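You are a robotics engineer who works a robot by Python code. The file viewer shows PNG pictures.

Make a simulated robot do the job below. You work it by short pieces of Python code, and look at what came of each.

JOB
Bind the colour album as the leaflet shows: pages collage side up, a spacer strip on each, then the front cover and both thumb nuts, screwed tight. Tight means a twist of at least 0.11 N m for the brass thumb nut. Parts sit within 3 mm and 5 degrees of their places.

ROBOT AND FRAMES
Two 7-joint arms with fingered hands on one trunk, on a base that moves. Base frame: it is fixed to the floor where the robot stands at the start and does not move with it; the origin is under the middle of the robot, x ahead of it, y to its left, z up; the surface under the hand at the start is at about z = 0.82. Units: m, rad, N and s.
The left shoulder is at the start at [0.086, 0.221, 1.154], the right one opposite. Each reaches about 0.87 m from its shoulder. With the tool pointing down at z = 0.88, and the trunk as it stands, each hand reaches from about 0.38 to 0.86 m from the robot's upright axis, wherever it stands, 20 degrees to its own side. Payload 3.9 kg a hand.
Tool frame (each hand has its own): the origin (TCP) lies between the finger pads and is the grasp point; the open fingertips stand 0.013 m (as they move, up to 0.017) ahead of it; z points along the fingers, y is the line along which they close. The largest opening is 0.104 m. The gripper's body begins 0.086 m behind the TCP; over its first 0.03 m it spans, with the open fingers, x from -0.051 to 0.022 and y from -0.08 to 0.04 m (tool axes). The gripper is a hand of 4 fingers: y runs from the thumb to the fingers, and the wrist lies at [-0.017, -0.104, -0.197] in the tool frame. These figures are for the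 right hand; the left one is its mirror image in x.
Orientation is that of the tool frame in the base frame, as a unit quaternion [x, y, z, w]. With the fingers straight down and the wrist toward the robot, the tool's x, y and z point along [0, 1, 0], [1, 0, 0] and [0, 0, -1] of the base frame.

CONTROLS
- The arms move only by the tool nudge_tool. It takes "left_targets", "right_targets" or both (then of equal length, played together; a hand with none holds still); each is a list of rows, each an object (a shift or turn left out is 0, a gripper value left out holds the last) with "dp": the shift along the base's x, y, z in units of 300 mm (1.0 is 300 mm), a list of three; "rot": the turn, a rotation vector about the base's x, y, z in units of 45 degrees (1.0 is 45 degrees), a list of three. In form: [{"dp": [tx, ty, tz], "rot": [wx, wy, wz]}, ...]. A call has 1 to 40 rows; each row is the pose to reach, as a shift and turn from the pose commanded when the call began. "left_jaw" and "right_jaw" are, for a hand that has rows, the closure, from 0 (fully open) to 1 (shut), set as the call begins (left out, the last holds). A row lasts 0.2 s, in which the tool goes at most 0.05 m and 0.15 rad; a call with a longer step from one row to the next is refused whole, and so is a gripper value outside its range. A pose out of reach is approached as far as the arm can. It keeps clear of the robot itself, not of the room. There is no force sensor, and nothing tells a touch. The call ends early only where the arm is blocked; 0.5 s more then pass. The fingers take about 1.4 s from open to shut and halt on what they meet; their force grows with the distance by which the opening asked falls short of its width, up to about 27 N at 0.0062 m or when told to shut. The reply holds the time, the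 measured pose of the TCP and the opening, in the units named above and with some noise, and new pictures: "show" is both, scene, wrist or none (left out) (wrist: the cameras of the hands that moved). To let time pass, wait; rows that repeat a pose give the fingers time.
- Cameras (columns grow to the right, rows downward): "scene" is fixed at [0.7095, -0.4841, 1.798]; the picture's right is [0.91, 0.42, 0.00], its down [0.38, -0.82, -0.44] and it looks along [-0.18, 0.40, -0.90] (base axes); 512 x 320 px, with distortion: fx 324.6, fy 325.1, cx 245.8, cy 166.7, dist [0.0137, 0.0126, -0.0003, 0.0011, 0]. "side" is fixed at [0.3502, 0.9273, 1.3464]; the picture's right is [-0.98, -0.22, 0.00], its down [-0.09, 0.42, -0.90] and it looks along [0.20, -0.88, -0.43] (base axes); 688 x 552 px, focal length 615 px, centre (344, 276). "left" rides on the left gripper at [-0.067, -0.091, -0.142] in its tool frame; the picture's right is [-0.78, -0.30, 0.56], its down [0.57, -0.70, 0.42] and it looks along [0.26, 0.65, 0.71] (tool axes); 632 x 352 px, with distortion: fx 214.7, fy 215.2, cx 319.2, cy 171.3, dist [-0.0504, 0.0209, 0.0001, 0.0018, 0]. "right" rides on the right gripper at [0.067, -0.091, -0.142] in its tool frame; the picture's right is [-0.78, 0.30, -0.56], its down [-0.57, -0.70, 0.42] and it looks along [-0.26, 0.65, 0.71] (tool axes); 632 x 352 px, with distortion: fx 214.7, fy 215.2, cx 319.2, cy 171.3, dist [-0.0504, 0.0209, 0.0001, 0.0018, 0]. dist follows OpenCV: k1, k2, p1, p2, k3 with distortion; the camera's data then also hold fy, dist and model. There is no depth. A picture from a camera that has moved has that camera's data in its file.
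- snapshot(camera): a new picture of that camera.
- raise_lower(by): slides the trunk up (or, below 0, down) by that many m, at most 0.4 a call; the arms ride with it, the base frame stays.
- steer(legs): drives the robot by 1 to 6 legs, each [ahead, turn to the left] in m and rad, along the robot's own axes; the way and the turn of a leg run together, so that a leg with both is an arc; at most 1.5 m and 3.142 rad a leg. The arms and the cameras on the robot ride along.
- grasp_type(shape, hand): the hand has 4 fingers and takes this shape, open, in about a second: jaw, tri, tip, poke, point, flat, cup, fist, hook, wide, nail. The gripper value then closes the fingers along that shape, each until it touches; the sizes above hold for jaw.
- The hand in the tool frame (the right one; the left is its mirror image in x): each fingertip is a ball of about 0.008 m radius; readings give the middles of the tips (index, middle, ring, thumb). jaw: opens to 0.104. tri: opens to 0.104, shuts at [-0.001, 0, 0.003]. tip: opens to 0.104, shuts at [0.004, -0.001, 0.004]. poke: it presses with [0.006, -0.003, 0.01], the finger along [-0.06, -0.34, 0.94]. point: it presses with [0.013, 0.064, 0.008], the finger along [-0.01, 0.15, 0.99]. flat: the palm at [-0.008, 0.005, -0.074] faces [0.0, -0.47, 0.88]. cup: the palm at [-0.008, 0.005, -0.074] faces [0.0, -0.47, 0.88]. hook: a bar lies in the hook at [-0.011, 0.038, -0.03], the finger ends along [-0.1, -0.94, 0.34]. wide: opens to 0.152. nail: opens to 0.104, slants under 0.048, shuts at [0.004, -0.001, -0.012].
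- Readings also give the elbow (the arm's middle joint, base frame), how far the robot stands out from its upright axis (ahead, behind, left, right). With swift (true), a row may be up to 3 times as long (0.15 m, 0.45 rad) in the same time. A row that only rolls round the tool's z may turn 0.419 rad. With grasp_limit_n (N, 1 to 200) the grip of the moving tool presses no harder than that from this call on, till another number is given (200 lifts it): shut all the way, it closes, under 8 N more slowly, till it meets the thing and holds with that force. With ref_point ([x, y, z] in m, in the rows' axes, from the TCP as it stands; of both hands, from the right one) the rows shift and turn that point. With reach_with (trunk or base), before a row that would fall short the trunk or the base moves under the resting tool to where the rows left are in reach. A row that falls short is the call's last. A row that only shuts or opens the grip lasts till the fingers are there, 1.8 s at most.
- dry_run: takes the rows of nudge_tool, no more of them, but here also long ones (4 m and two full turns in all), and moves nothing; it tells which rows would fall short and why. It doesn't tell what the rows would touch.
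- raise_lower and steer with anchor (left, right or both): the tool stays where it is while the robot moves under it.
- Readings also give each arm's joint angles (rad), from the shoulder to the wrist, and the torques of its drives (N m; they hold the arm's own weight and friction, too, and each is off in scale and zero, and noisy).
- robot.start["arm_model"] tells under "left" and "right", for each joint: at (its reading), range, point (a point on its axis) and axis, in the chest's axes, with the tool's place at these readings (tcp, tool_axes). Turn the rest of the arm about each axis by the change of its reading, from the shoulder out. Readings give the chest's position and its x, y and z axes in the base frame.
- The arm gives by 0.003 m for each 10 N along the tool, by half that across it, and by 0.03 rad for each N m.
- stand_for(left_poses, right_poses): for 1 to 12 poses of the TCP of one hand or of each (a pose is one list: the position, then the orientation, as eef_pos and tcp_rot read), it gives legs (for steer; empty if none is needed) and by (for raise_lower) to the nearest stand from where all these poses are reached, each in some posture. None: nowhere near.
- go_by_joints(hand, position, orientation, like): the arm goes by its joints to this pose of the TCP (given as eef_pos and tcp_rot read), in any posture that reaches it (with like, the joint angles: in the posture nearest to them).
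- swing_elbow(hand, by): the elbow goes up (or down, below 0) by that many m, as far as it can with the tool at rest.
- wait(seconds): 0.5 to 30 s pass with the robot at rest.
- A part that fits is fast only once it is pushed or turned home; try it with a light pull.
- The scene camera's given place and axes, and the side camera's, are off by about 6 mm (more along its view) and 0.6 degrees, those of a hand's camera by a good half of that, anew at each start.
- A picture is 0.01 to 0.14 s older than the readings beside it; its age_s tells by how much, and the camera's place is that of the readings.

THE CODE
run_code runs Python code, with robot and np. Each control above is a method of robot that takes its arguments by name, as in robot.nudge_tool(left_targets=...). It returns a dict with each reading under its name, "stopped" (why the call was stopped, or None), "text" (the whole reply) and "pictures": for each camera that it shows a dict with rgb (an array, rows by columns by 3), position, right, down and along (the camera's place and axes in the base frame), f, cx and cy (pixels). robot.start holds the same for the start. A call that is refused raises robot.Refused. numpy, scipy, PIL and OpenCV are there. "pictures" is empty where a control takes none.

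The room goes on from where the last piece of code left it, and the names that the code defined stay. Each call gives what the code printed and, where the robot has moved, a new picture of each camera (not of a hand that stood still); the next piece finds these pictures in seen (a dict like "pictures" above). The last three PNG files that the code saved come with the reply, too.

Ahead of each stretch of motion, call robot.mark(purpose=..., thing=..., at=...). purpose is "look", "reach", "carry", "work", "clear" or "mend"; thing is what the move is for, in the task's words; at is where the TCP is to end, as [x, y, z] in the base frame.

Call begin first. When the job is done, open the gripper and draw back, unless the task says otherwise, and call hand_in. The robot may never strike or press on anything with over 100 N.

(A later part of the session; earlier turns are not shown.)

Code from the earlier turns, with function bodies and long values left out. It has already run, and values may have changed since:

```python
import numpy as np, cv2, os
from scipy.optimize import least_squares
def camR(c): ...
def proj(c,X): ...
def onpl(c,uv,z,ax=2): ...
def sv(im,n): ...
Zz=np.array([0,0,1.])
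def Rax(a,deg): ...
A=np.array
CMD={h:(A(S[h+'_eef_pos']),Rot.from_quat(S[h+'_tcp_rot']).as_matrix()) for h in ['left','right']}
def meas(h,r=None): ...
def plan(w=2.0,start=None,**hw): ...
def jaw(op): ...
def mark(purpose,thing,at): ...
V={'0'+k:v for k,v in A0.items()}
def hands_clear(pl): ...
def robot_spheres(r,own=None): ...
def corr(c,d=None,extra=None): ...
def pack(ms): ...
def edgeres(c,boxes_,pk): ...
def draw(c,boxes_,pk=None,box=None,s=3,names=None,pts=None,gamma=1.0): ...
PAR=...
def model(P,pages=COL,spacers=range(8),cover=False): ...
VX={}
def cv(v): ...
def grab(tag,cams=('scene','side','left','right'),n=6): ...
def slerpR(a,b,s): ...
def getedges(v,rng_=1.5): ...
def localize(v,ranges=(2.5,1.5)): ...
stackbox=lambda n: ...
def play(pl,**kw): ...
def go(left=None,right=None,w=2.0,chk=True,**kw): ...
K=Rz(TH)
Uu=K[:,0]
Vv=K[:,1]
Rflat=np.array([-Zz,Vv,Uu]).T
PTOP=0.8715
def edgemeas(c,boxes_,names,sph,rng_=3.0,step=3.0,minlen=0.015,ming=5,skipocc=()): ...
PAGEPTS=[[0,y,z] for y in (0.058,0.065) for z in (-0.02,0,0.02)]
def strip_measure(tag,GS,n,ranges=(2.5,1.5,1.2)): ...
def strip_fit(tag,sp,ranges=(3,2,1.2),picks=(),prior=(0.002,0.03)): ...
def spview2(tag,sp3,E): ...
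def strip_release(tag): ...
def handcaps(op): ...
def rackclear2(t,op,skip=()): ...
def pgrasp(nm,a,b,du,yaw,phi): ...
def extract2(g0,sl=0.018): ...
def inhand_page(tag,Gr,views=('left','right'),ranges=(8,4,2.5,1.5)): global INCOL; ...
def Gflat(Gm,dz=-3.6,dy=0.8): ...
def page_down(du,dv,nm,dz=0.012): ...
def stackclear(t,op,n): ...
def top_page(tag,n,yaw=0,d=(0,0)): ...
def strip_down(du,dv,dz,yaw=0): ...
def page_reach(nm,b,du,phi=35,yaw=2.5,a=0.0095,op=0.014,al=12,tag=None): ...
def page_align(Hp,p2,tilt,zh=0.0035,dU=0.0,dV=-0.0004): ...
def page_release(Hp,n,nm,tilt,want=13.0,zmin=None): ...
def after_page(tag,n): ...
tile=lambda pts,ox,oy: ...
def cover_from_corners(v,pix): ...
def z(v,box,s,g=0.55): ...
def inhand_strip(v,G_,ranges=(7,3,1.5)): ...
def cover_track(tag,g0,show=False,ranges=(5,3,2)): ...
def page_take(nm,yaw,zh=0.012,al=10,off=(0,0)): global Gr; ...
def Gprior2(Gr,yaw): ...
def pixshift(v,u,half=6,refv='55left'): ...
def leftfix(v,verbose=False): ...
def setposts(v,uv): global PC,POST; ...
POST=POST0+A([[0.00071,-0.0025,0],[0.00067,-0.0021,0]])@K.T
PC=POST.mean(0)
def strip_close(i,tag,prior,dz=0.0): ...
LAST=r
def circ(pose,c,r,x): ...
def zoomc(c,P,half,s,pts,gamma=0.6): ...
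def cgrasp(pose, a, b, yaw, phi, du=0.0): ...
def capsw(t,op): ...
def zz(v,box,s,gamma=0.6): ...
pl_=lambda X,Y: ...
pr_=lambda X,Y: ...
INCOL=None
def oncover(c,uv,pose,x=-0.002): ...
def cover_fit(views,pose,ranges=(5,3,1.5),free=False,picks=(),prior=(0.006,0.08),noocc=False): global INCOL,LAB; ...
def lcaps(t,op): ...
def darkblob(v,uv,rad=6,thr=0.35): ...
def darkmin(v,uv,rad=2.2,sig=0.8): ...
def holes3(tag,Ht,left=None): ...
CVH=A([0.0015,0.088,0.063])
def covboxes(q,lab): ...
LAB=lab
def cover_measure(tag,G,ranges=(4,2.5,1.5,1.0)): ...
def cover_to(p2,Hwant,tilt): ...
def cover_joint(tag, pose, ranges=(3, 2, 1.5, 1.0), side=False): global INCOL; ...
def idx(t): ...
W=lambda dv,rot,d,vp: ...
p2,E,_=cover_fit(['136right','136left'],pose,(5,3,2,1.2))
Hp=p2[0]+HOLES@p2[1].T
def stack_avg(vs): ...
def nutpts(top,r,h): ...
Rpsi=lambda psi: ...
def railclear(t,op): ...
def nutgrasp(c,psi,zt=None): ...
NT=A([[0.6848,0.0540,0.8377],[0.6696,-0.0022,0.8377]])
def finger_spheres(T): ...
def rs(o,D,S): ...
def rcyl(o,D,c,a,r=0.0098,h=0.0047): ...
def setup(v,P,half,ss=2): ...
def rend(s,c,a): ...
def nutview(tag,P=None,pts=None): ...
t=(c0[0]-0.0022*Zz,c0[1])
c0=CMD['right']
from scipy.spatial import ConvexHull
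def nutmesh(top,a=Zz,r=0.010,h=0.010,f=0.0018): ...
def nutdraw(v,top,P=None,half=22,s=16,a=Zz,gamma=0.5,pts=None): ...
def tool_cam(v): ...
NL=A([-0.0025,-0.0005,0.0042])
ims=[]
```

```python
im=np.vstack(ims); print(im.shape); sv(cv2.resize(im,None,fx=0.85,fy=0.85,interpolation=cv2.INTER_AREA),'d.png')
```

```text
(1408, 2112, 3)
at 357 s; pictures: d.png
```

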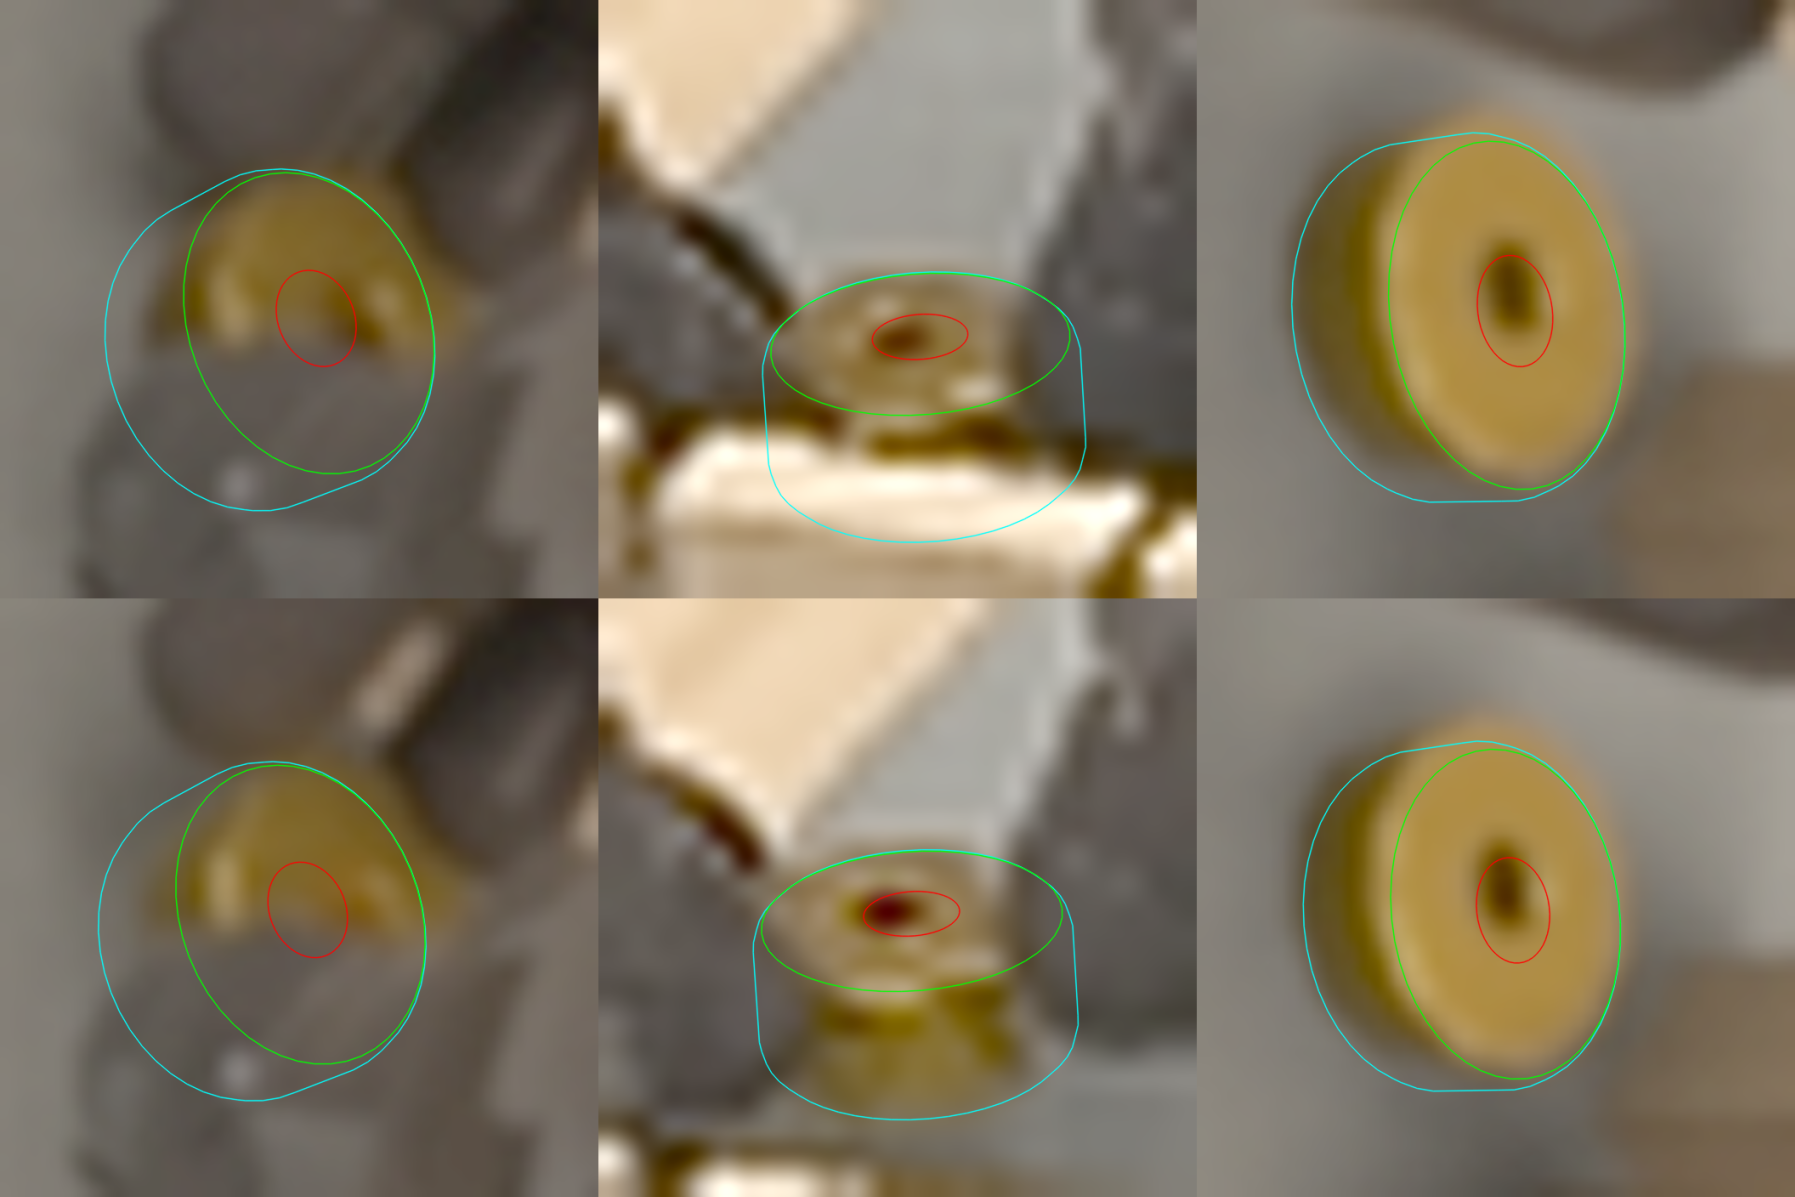

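```python
def solve_nl(tg,dr,ds,NL0,zprior=None):
    tl=tool_cam(tg+'right'); P0=tl[0]+tl[1]@NL0; ur=proj(cv(tg+'right'),P0)[0]+dr; us=proj(cv(tg+'side'),P0)[0]+ds
    def f(x):
        P=tl[0]+tl[1]@x; return np.r_[(proj(cv(tg+'right'),P)[0]-ur)/0.4,(proj(cv(tg+'side'),P)[0]-us)/0.5,[] if zprior is None else [(P[2]-zprior)/0.0004]]
    s=least_squares(f,NL0,x_scale=0.001); print(tg,(s.x*1e3).round(2),s.fun.round(1)); return s.x
a=solve_nl('144',A([38,0])/13.6,A([-18,3])/27.2,NL,0.8377); b=solve_nl('145',A([44,-3])/13.6,A([-20,-2])/27.2,NL)
ims=[]
for tg,x in (('144',a),('145',b)):
    tl=tool_cam(tg+'right'); top=tl[0]+tl[1]@x; print(((A(V[tg+'right']['rd']['right_fingertips'])[[0,1,3]]-x)*1e3).round(1).tolist())
    ims.append(np.hstack([nutdraw(tg+'right',top),nutdraw(tg+'side',top,half=11,s=32)]))
sv(np.vstack(ims),'a.png')
```

```text
144 [-5.    1.05  4.41] [-0.4  0.1 -0.5 -1.3 -0.3]
145 [-5.51  1.57  4.7 ] [-0.4  0.3 -1.  -0.8]
[[13.3, 9.3, -0.9], [-6.4, 14.0, 0.2], [4.9, -16.8, -1.5]]
[[13.7, 10.6, -0.2], [-5.9, 13.4, -0.1], [5.4, -17.4, -1.8]]
at 357 s; pictures: a.png
```

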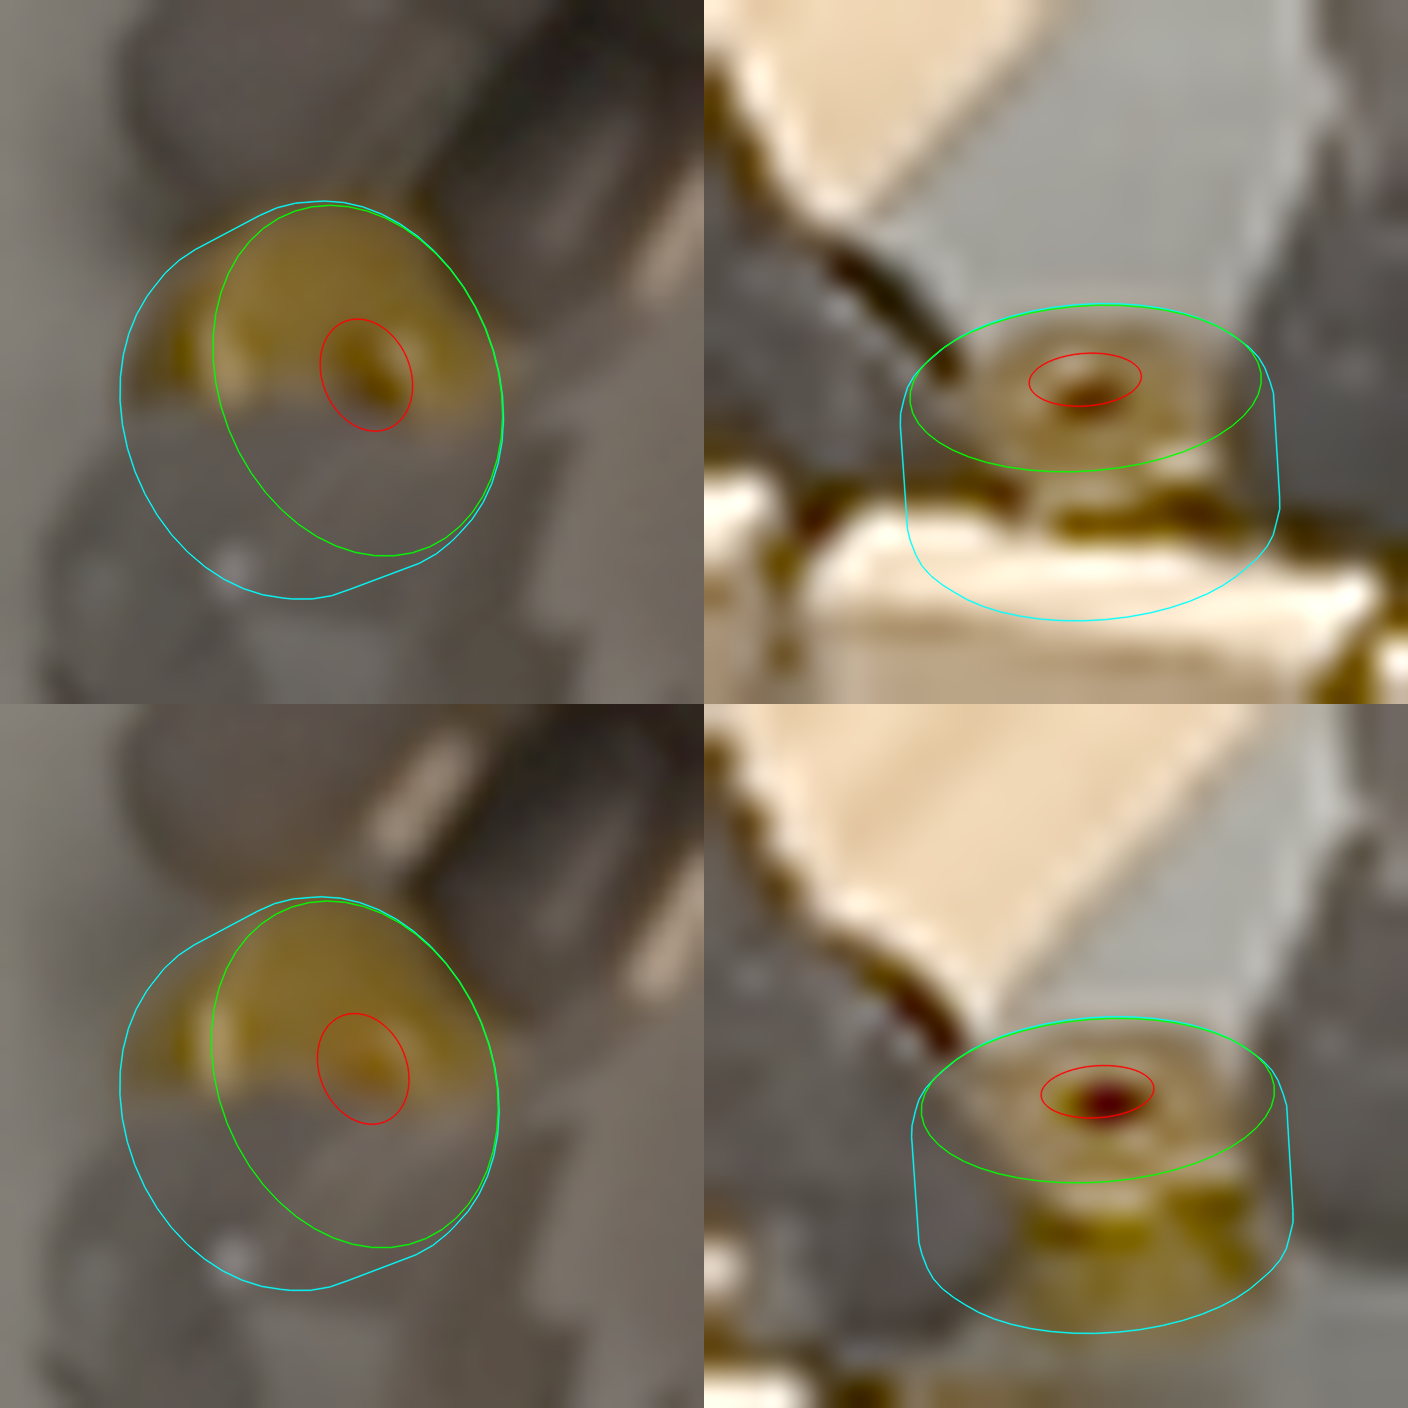

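```python
def brightblob(v,uv,rad=3.0,sig=0.7):
    s=10; n=17; im=V[v]['rgb'].astype(np.float32); P=cv2.getRectSubPix(im[...,1].copy(),(n,n),tuple(map(float,uv))); P=cv2.resize(P,None,fx=s,fy=s,interpolation=cv2.INTER_CUBIC); P=cv2.GaussianBlur(P,(0,0),sig*s)
    yy,xx=(np.mgrid[:P.shape[0],:P.shape[1]]+0.5)/s-0.5-(n-1)/2; P[np.hypot(xx,yy)>rad]=0; i=np.unravel_index(P.argmax(),P.shape); return uv+A([xx[i],yy[i]])
for v in ('115left','116left','134left','135left','136left'):
    c=cv(v); print(v,[((onpl(c,brightblob(v,proj(c,p_)[0]),PTOP)[0]-p_)@K*1e3).round(2).tolist() for p_ in POST])
pcov=p2; Hcov=Hp.copy()
sv(np.hstack([zoomc(cv('136right'),POST[i]-0.004*Zz,12,20,np.r_[[POST[i]+0.001*Vv-d*Zz for d in (0,0.004,0.008)]],0.6) for i in (0,1)]+[zoomc(cv('136left'),POST[i]-0.004*Zz,12,20,np.r_[[POST[i]+0.001*Vv-d*Zz for d in (0,0.004,0.008)]],0.6) for i in (0,1)]),'a.png')
```

```text
115left [[0.17, 0.07, 0.0], [0.17, -0.11, 0.0]]
116left [[-0.15, 0.01, 0.0], [0.06, -0.04, 0.0]]
134left [[-0.2, 0.24, 0.0], [-0.06, 0.04, 0.0]]
135left [[-0.06, 0.93, 0.0], [0.14, 0.83, 0.0]]
136left [[-0.08, 0.84, 0.0], [0.13, 0.74, 0.0]]
at 357 s; pictures: a.png
```

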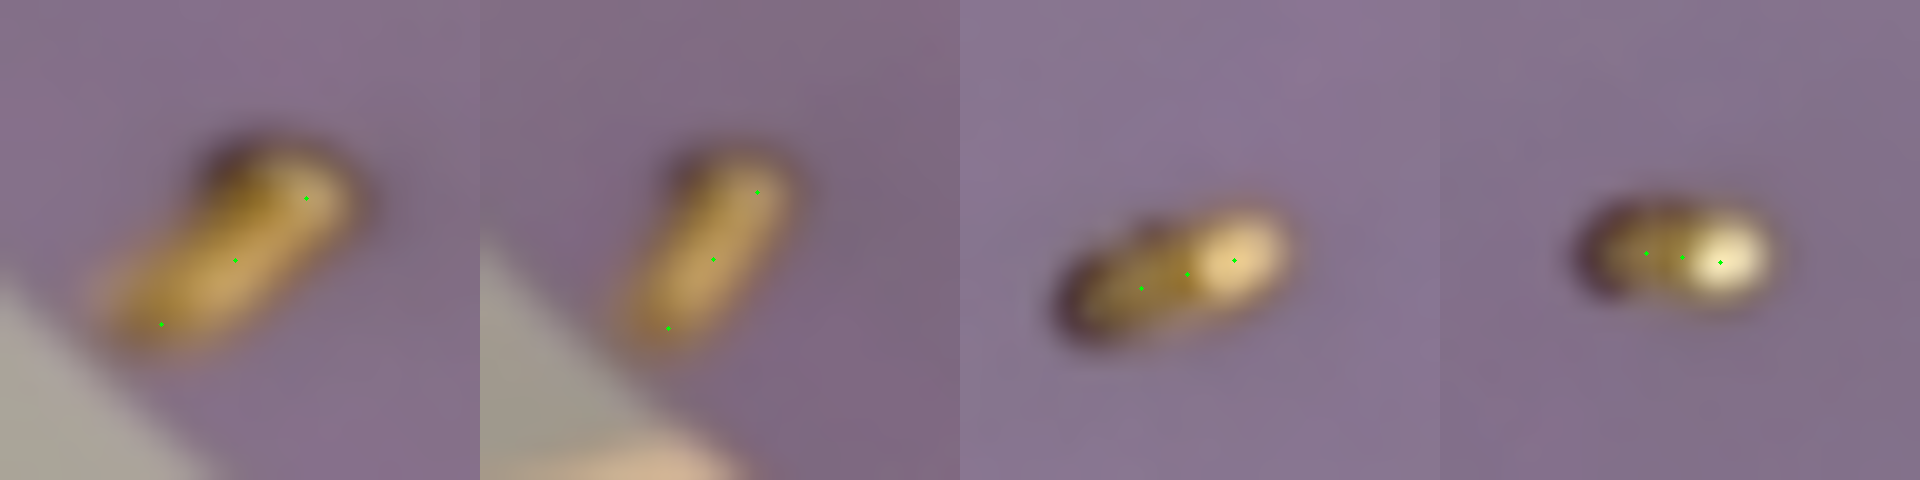

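```python
POSTN=POST+0.0011*Vv+0.0003*Uu; NL=A([-0.0048,0.001,0.0045]); CTOP=0.8634
def tool_at(top,psi,NL_=None): R=Rpsi(psi); return (A(top)-R@(NL if NL_ is None else NL_),R)
hv=tool_at(POSTN[0]+0.0145*Zz,28); hv=(hv[0]+[0.0005,0,0.001],hv[1]); c0=CMD['right']
Rw=[(c0[0]+[-0.003,-0.003,0.03],c0[1],0.014),(c0[0]*0.8+hv[0]*0.2+[0,0,0.045],slerpR(c0[1],hv[1],0.2),0.025),(hv[0]+[0.008,0.008,0.018],hv[1],0.03),(*hv,0.008)]
pl=plan(right=Rw); print(len(pl['right']),hands_clear(pl).min(),min(railclear((t[0]-0.003*Zz,t[1]),0.012)[0] for t in pl['right']))
mark('carry','brass thumb nut',hv[0]); go(right=Rw); print(LAST['right_fingertips'])
grab('146',('right','side','left'),8); leftfix('146left',True)
V['146right']['occ']={'stack':stackbox(9)}; print(localize('146right')*1e3)
tl=tool_cam('146right'); top=tl[0]+tl[1]@NL; print((top-POSTN[0])@K*1e3); VX['146side']=VX.get('137side',np.zeros(6))
sv(np.hstack([nutdraw('146right',top,half=20,s=16,pts=POSTN),nutdraw('146side',top,P=top-0.008*Zz,half=16,s=20,pts=POSTN),nutdraw('146left',top,half=20,s=16,pts=POSTN)]),'a.png')
sv(draw(cv('146right'),covboxes(pcov,LAB),None,box=(100,130,420,352),s=4,pts=POSTN,gamma=0.6),'b.png')
```

```text
17 0.094 25.3
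right t=361.1 p [ 0.4751 -0.1281  0.8903] err mm [-1.3  0.  -1.2] mrad [-1.  3. -6.] open 0.0115 q [ 0.42  1.13 -1.01  2.24  0.43 -0.92  0.86] chz 1.2572 
[[0.0081, 0.0102, 0.0035], [-0.0113, 0.0133, 0.0037], [-0.0298, -0.0064, -0.0594], [-0.0001, -0.0158, 0.0029]]
146left [[0.10000000149011612, -0.03999999910593033], [-0.1899999976158142, 0.15000000596046448], [0.10999999940395355, 0.07000000029802322], [-0.5199999809265137, 1.059999942779541]] post px [[557.5, 47.3], [542.6, 110.5]]
[-0.2969  0.0578 -0.0746 -0.8141  0.4268  1.433 ]
[-1.1967 -0.1442 14.1271]
at 361 s; pictures: scene, right, side, a.png, b.png
```

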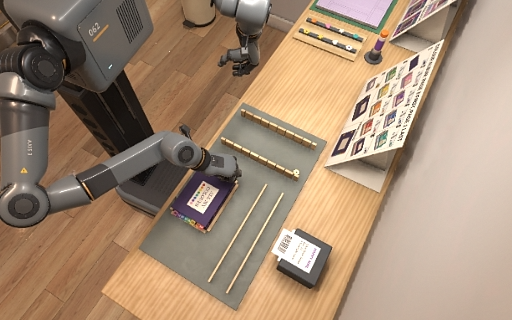

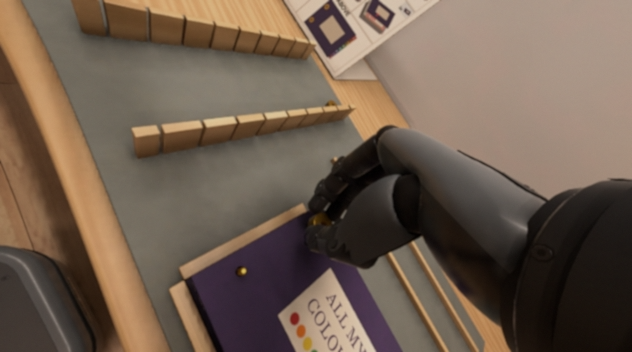

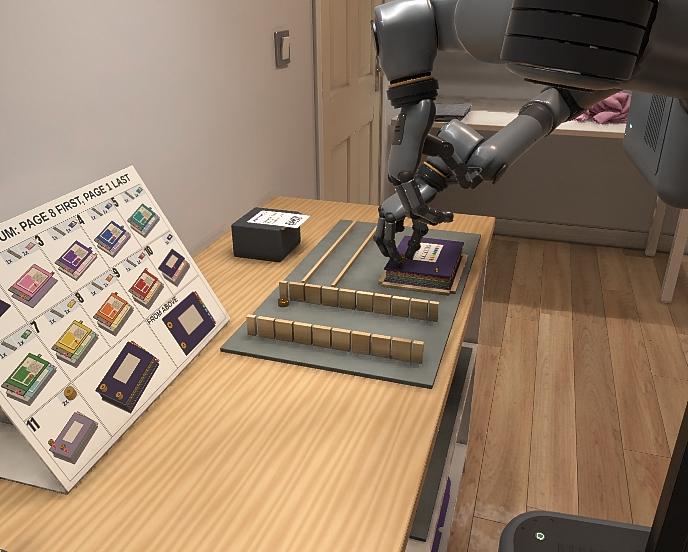

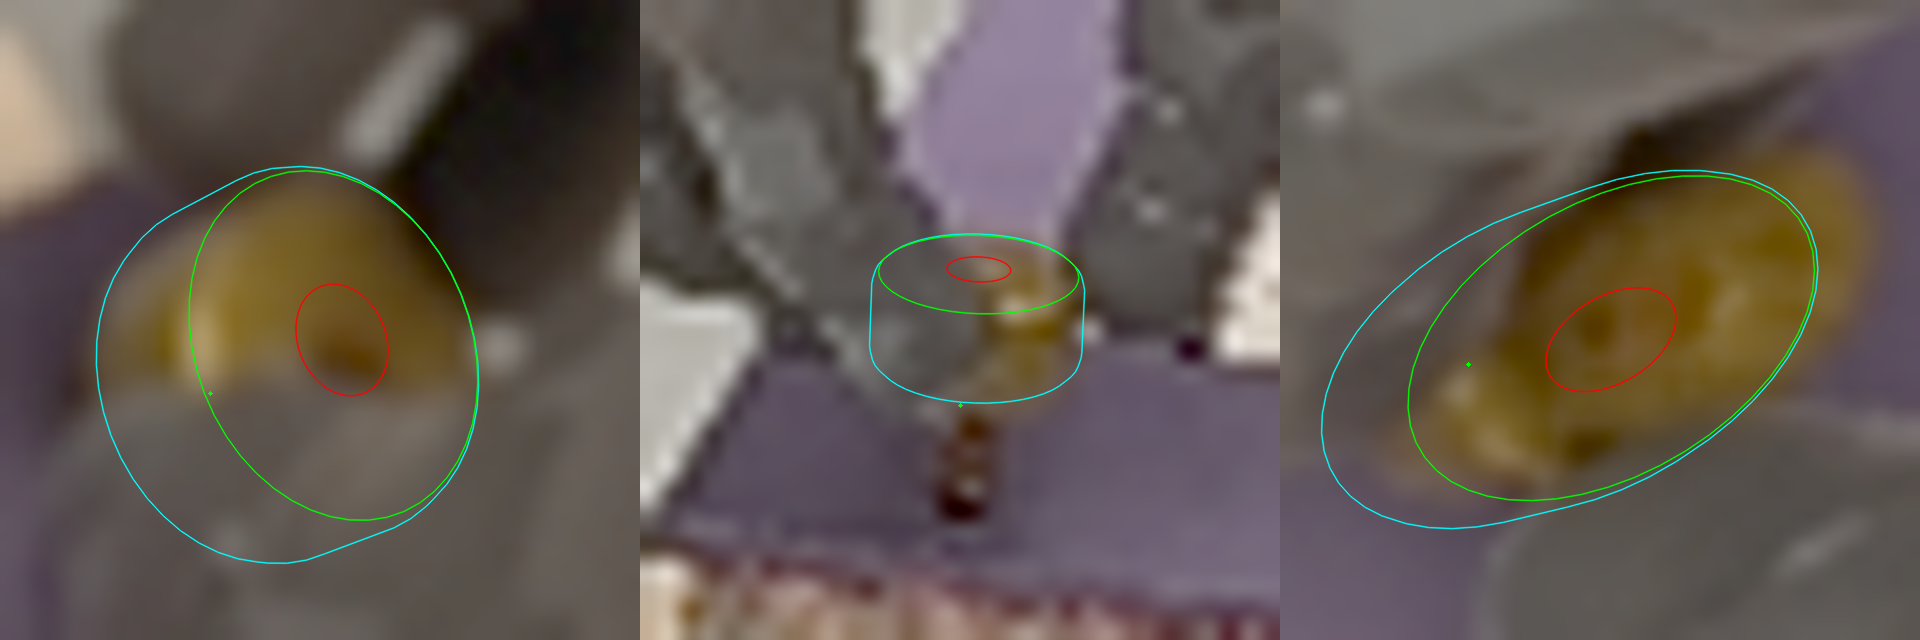

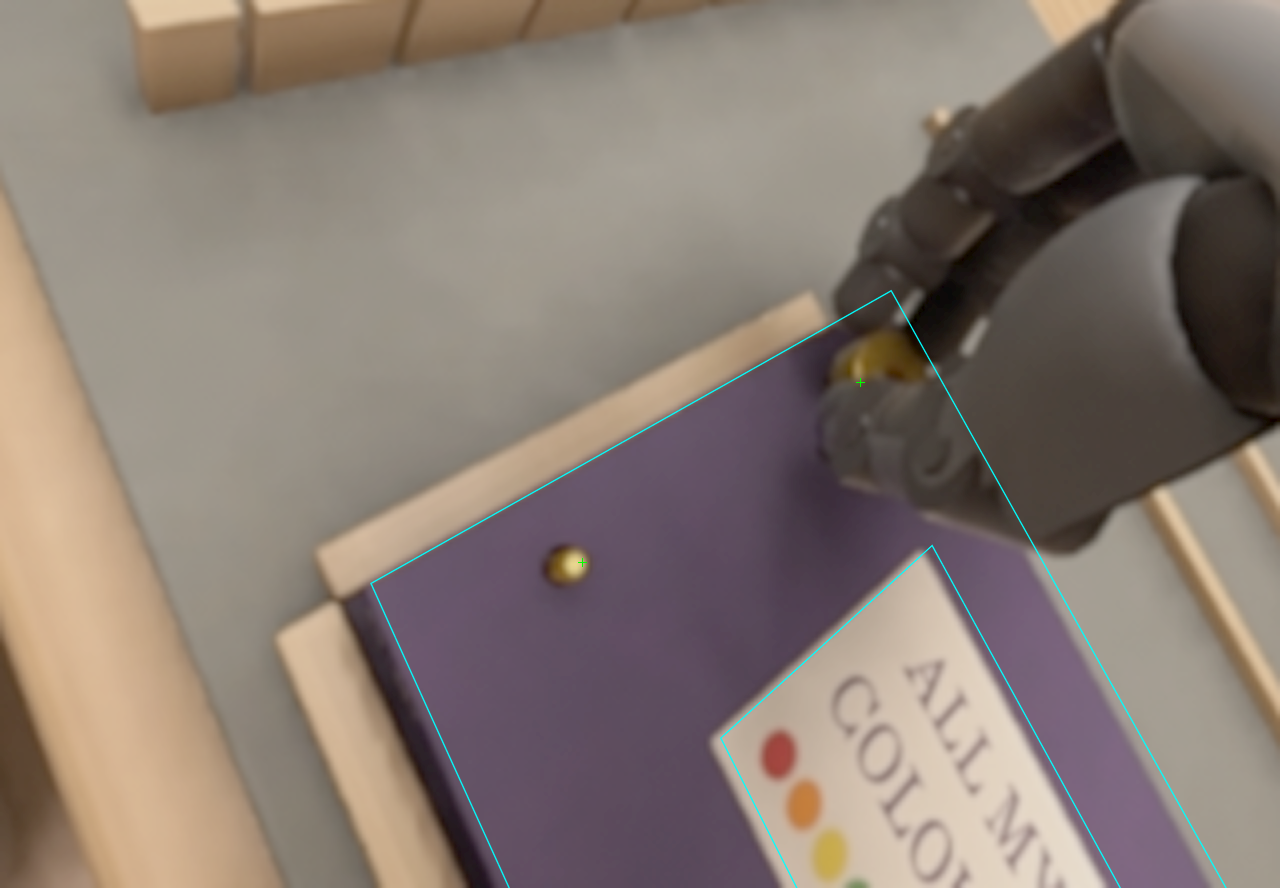

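```python
def cover_edges(v,pose,rg_,shrink=0.9):
    global INCOL
    c=cv(v); B_=covboxes(pose,LAB); sph=robot_spheres(c['rd'],c['cam']).copy(); sph[:,3]*=shrink
    INCOL=PAGEPTS
    try: m=edgemeas(c,{'obj':B_['obj']},['obj'],sph,rng_=rg_,step=2.5,ming=3)
    finally: INCOL=None
    return pack(m+edgemeas(c,{'lab':B_['lab']},['lab'],sph,rng_=rg_,step=2.5,ming=20))
rob=lambda e:np.sign(e)*np.sqrt(np.log1p(e*e))
def flatpose(x): R=Rax(Zz,np.degrees(x[2]))@Rflat; return (A([PC[0]+x[0],PC[1]+x[1],x[3]-CVH[0]])-R@A([0,0.074,0]),R)
def bundle(lefts,rights,x0,ranges=(3,2,1.2)):
    x=x0.copy(); Bm=model(PAR); Es={v:getedges(v,2.0) for v in rights}
    for rg_ in ranges:
        E={v:cover_edges(v,flatpose(x),rg_) for v in lefts+rights}; cl={v:cv(v) for v in lefts}
        def f(d,split=False):
            B_=covboxes(flatpose(d[:4]),LAB); o={v:edgeres(cl[v],B_,E[v]) for v in lefts}; ex=[]
            for i,v in enumerate(rights):
                dv=d[4+6*i:10+6*i]; c=corr(V[v],None,dv); o[v]=edgeres(c,B_,E[v]); ex+=[rob(edgeres(c,Bm,Es[v])/0.7)*0.35,dv/A([0.001]*3+[0.003]*3)]
            if split: return o
            return np.concatenate([rob(o[v]/(0.3*max(1,rg_/1.5)))*0.6 for v in o]+ex+[[(d[3]-CTOP)/0.0003]])
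        s=least_squares(f,np.concatenate([x]+[VX[v] for v in rights]),x_scale=0.001); x=s.x[:4]
        for i,v in enumerate(rights): VX[v]=s.x[4+6*i:10+6*i]
    print({v:(len(r),round(float(np.median(np.abs(r))),2)) for v,r in f(s.x,True).items()},'cover UV',(A([x[0],x[1],0])@K*1e3)[:2].round(2),'yaw %.2f top %.4f'%(np.degrees(x[2]),x[3]),[(VX[v]*1e3).round(1).tolist() for v in rights])
    return x
XC=bundle(['136left','146left'],['136right','146right'],A([0.0007,0.0014,0,CTOP])); pcov=flatpose(XC)
tl=tool_cam('146right'); top=tl[0]+tl[1]@NL; print((top-POSTN[0])@K*1e3)
ax=np.r_[[POSTN[i]-d*Zz for d in (0,0.004,0.008) for i in (0,1)]]
sv(np.hstack([nutdraw('146right',top,half=20,s=16,pts=ax),nutdraw('146side',top,P=top-0.008*Zz,half=16,s=20,pts=ax),nutdraw('146left',top,half=20,s=16,pts=ax)]),'a.png')
sv(np.hstack([zoomc(cv('146right'),POSTN[1],10,24,ax,0.6),zoomc(cv('146left'),POSTN[1],10,24,ax,0.6),zoomc(cv('146side'),POSTN[1],10,24,ax,0.6),zoomc(cv('136right'),POSTN[0],10,24,ax,0.6)]),'b.png')
```

```text
{'136left': (146, 0.16), '146left': (91, 0.17), '136right': (321, 0.15), '146right': (168, 0.12)} cover UV [0.37 1.06] yaw -0.29 top 0.8627 [[-0.1, -1.2, -0.0, 0.1, -1.5, -2.1], [0.9, -0.0, -0.6, -0.5, 0.9, -4.1]]
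[-0.4846 -0.8186 15.3869]
at 361 s; pictures: a.png, b.png
```

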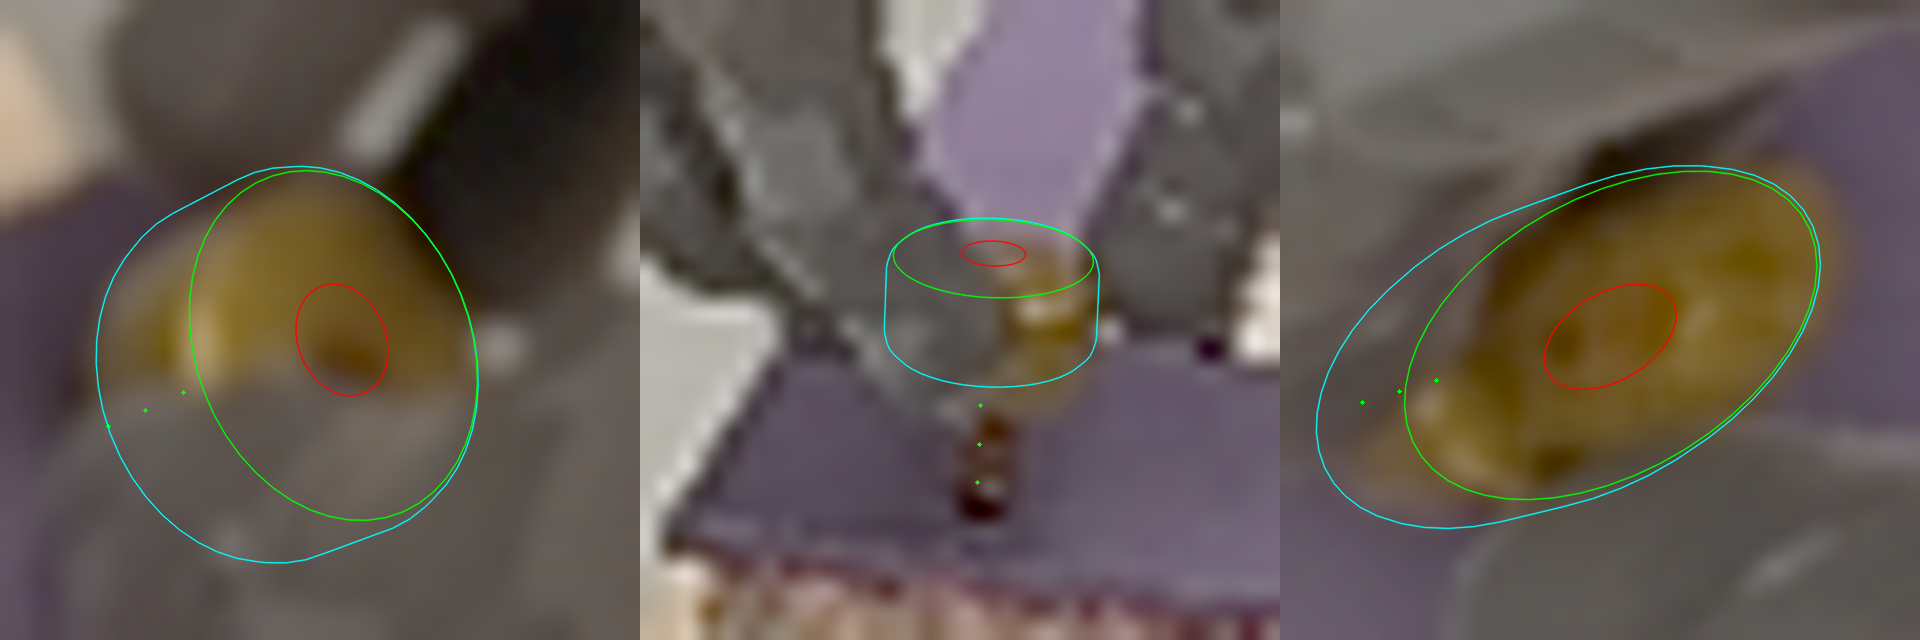

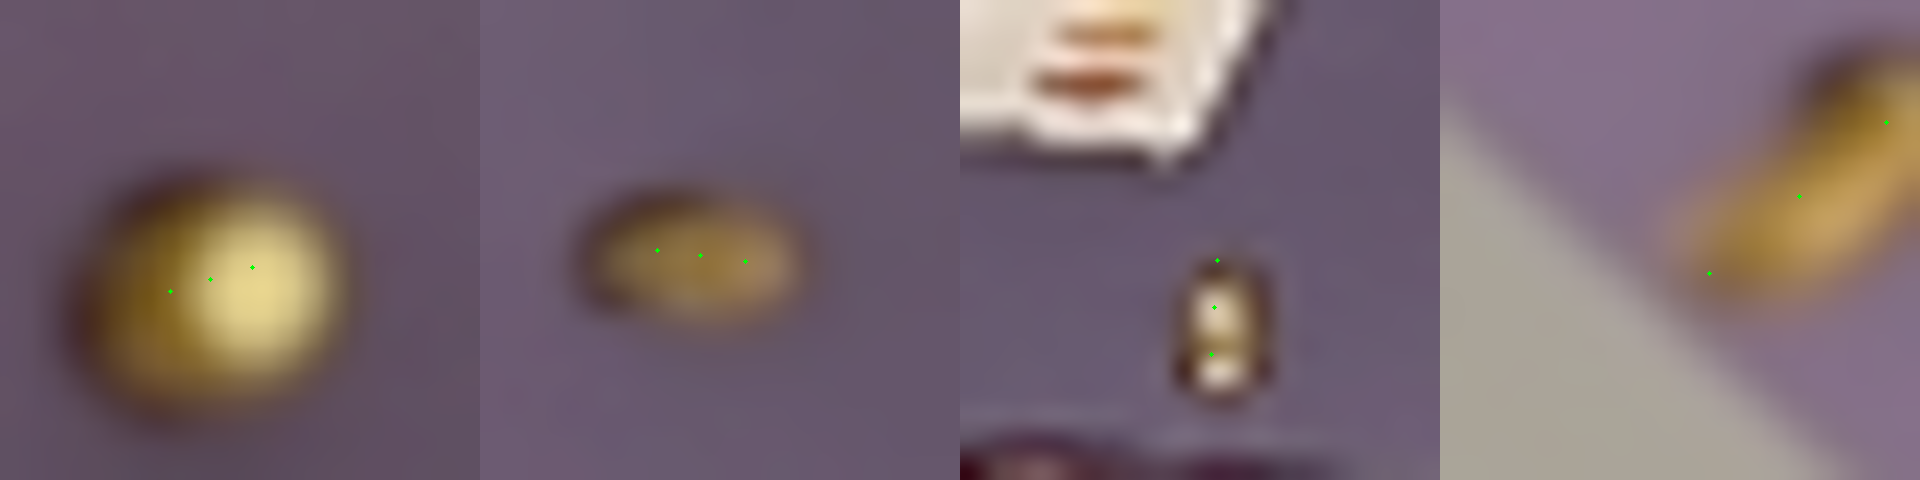

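```python
def relsolve(tag,top,res,sig={'right':0.4,'left':0.4,'side':0.4}):
    f=lambda d:np.concatenate([(proj(cv(tag+c),top+d)[0]-proj(cv(tag+c),top)[0]-A(r))/sig[c] for c,r in res.items()]+[d/0.004])
    s=least_squares(f,np.zeros(3),x_scale=0.001); print('corr',(s.x@K*1e3).round(2),s.fun.round(1)); return top+s.x
top2=relsolve('146',top,{'right':(0.1,-0.3),'left':(1.0,-0.7),'side':(-0.4,0.2)}); print((top2-POSTN[0])@K*1e3)
print(LAST['right_joint torques'])
```

```text
corr [ 0.6  -0.29 -0.08] [ 1.2  0.8 -1.2  0.   0.3 -0.6  0.1 -0.1 -0. ]
[ 0.1155 -1.1067 15.3036]
[12.22, 4.64, 5.41, 4.38, -1.14, 0.49, -0.05]
at 361 s; pictures: none, as the robot has not moved
```

```python
NL=tl[1].T@(top2-tl[0]); print(NL)
def localize_cov(v,ranges=(3,2,1.2)):
    V[v]['occ']={'stack':stackbox(9)}; VX.setdefault(v,np.zeros(6)); Bm=model(PAR); localize(v); Es=getedges(v,2.0); B_=covboxes(pcov,LAB)
    for rg_ in ranges:
        E=cover_edges(v,pcov,rg_)
        def f(d):
            c=corr(V[v],None,d); return np.r_[rob(edgeres(c,B_,E)/(0.3*max(1,rg_/1.5)))*0.6,rob(edgeres(c,Bm,Es)/0.7)*0.35,d/A([0.001]*3+[0.003]*3)]
        VX[v]=least_squares(f,VX[v],x_scale=0.001).x
    e=edgeres(cv(v),B_,E); return len(e),round(float(np.median(np.abs(e))),2),(VX[v]*1e3).round(1).tolist()
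def nut_measure(tag,i,top=None):
    if tag+'right' not in V: grab(tag,('right','side','left'),8)
    leftfix(tag+'left'); print(localize_cov(tag+'right')); VX[tag+'side']=VX.get('137side',np.zeros(6))
    tl=tool_cam(tag+'right'); t0=tl[0]+tl[1]@NL; m=V[tag+'right']['tool']
    print('nut by camera',((t0-POSTN[i])@K*1e3).round(2),'by readings',((m[0]+m[1]@NL-POSTN[i])@K*1e3).round(2),A(LAST['right_fingertips'])[[0,1,3]].tolist(),LAST['right_joint torques'])
    top=t0 if top is None else top
    ax=np.r_[[POSTN[j]-d*Zz for d in (0,0.004,0.008) for j in (0,1)]]
    sv(np.hstack([nutdraw(tag+'right',top,half=20,s=16,pts=ax),nutdraw(tag+'side',top,P=top-0.006*Zz,half=16,s=20,pts=ax),nutdraw(tag+'left',top,half=20,s=16,pts=ax)]),'a.png')
    return top
c0=CMD['right']; t=(c0[0]+0.0011*Vv-0.0001*Uu-0.0035*Zz,c0[1]); mark('carry','brass thumb nut',t[0])
go(right=[(*t,0.002)],w=1); top=nut_measure('147',0)
```

```text
[-0.0054  0.0013  0.0046]
right t=361.8 p [ 0.4762 -0.1266  0.8877] err mm [-0.2  0.4 -0.3] mrad [ 2.  3. -5.] open 0.0115 q [ 0.41  1.12 -1.02  2.23  0.42 -0.92  0.86] chz 1.2571 
(167, 0.13, [0.6, 0.6, -0.2, 1.3, 1.7, -4.5])
nut by camera [ 1.19  0.37 12.2 ] by readings [ 0.69  1.24 11.6 ] [[0.0081, 0.0102, 0.0035], [-0.0113, 0.0133, 0.0037], [-0.0001, -0.0158, 0.0029]] [11.38, 5.42, 5.7, 4.38, -1.26, 0.4, 0.06]
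at 362 s; pictures: scene, side, a.png
```

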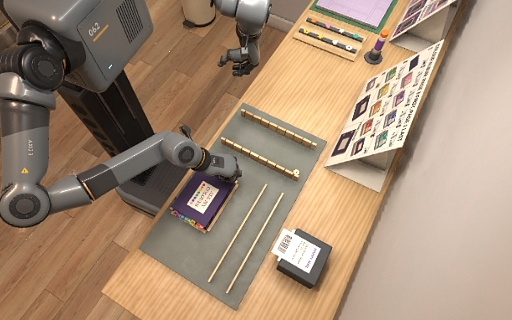

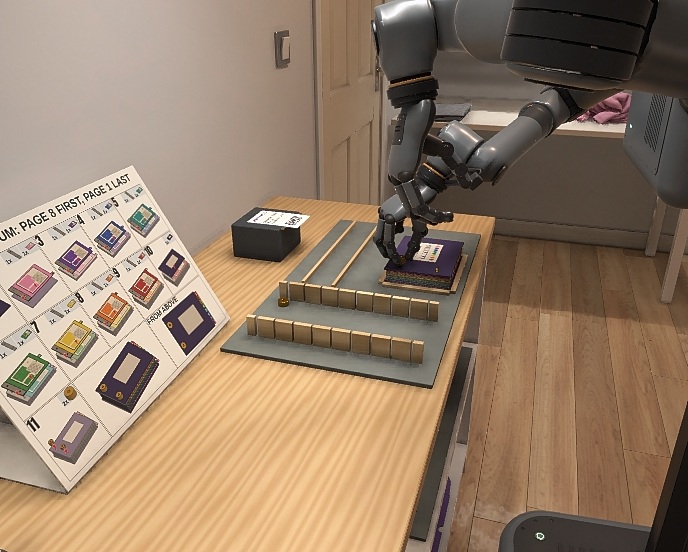

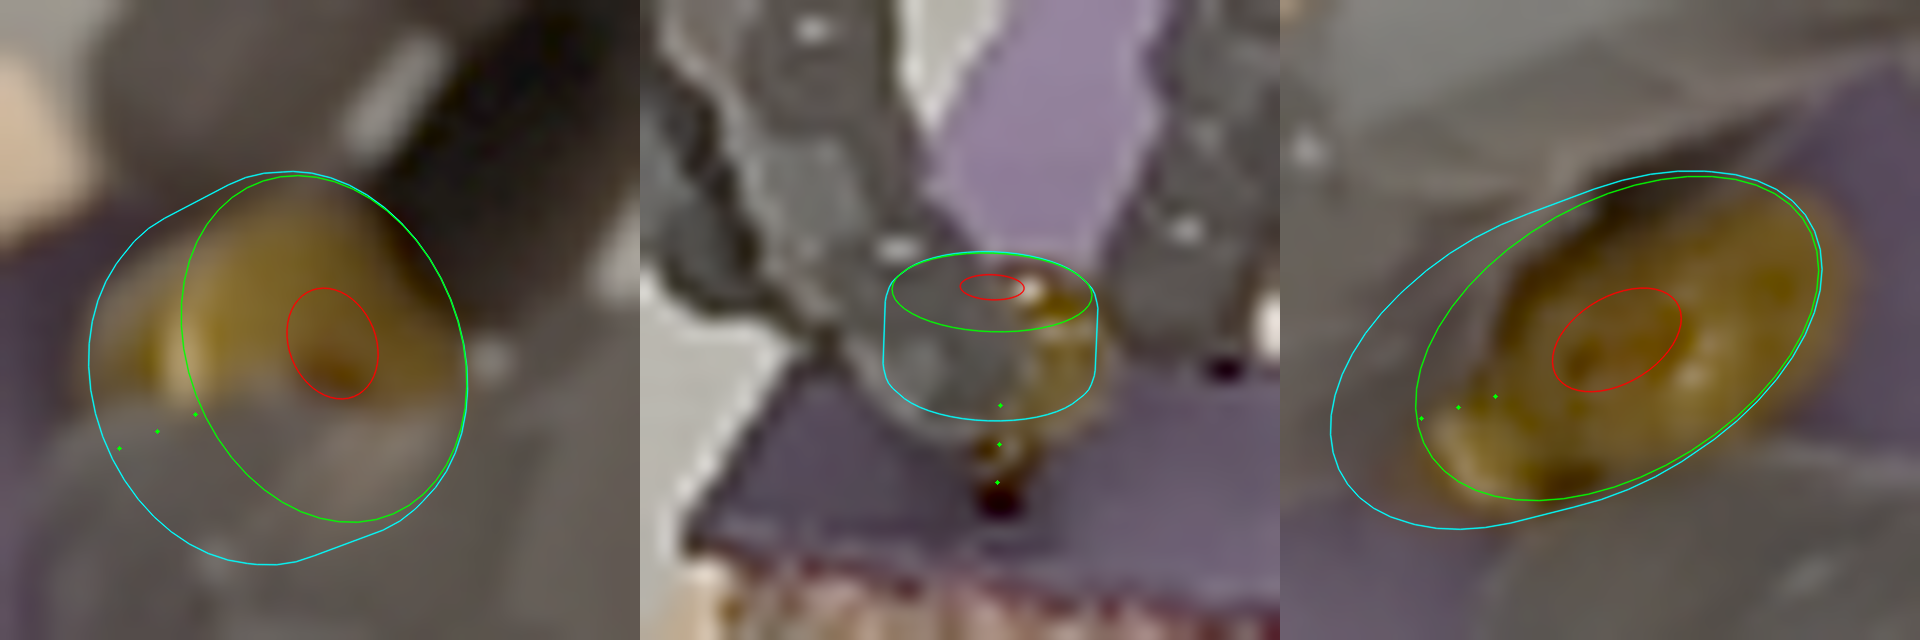

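```python
top2=relsolve('147',top,{'right':(-0.6,-0.3),'left':(1.2,0.9),'side':(0.7,0.0)}); d=(top2-POSTN[0])@K; print(d*1e3)
c0=CMD['right']; t=(c0[0]-0.7*(d[0]*Uu+d[1]*Vv),c0[1]); mark('carry','brass thumb nut',t[0]-0.006*Zz)
go(right=[(t[0]-0.001*Zz,t[1],0.001),(t[0]-0.006*Zz,t[1],0.0015)],w=1); top=nut_measure('148',0)
```

```text
corr [-1.12 -0.    1.19] [ 1.4  1.3 -1.8  0.1 -0.2 -1.3 -0.3  0.   0.3]
[ 0.0634  0.3633 13.3937]
right t=363.5 p [ 0.4749 -0.1272  0.8836] err mm [-1.5  0.1  1.6] mrad [-1. -2. -5.] open 0.0116 q [ 0.41  1.11 -1.02  2.22  0.41 -0.91  0.86] chz 1.2581 
(164, 0.14, [-0.2, -0.4, 0.1, 1.6, 2.4, -4.1])
nut by camera [0.09 0.93 7.96] by readings [-0.53  0.51  7.53] [[0.008, 0.0104, 0.003], [-0.0115, 0.0124, 0.0025], [-0.0001, -0.0121, 0.0019]] [9.2, 4.85, 3.1, 3.39, -0.5, 0.19, -0.01]
at 363 s; pictures: scene, side, a.png
```

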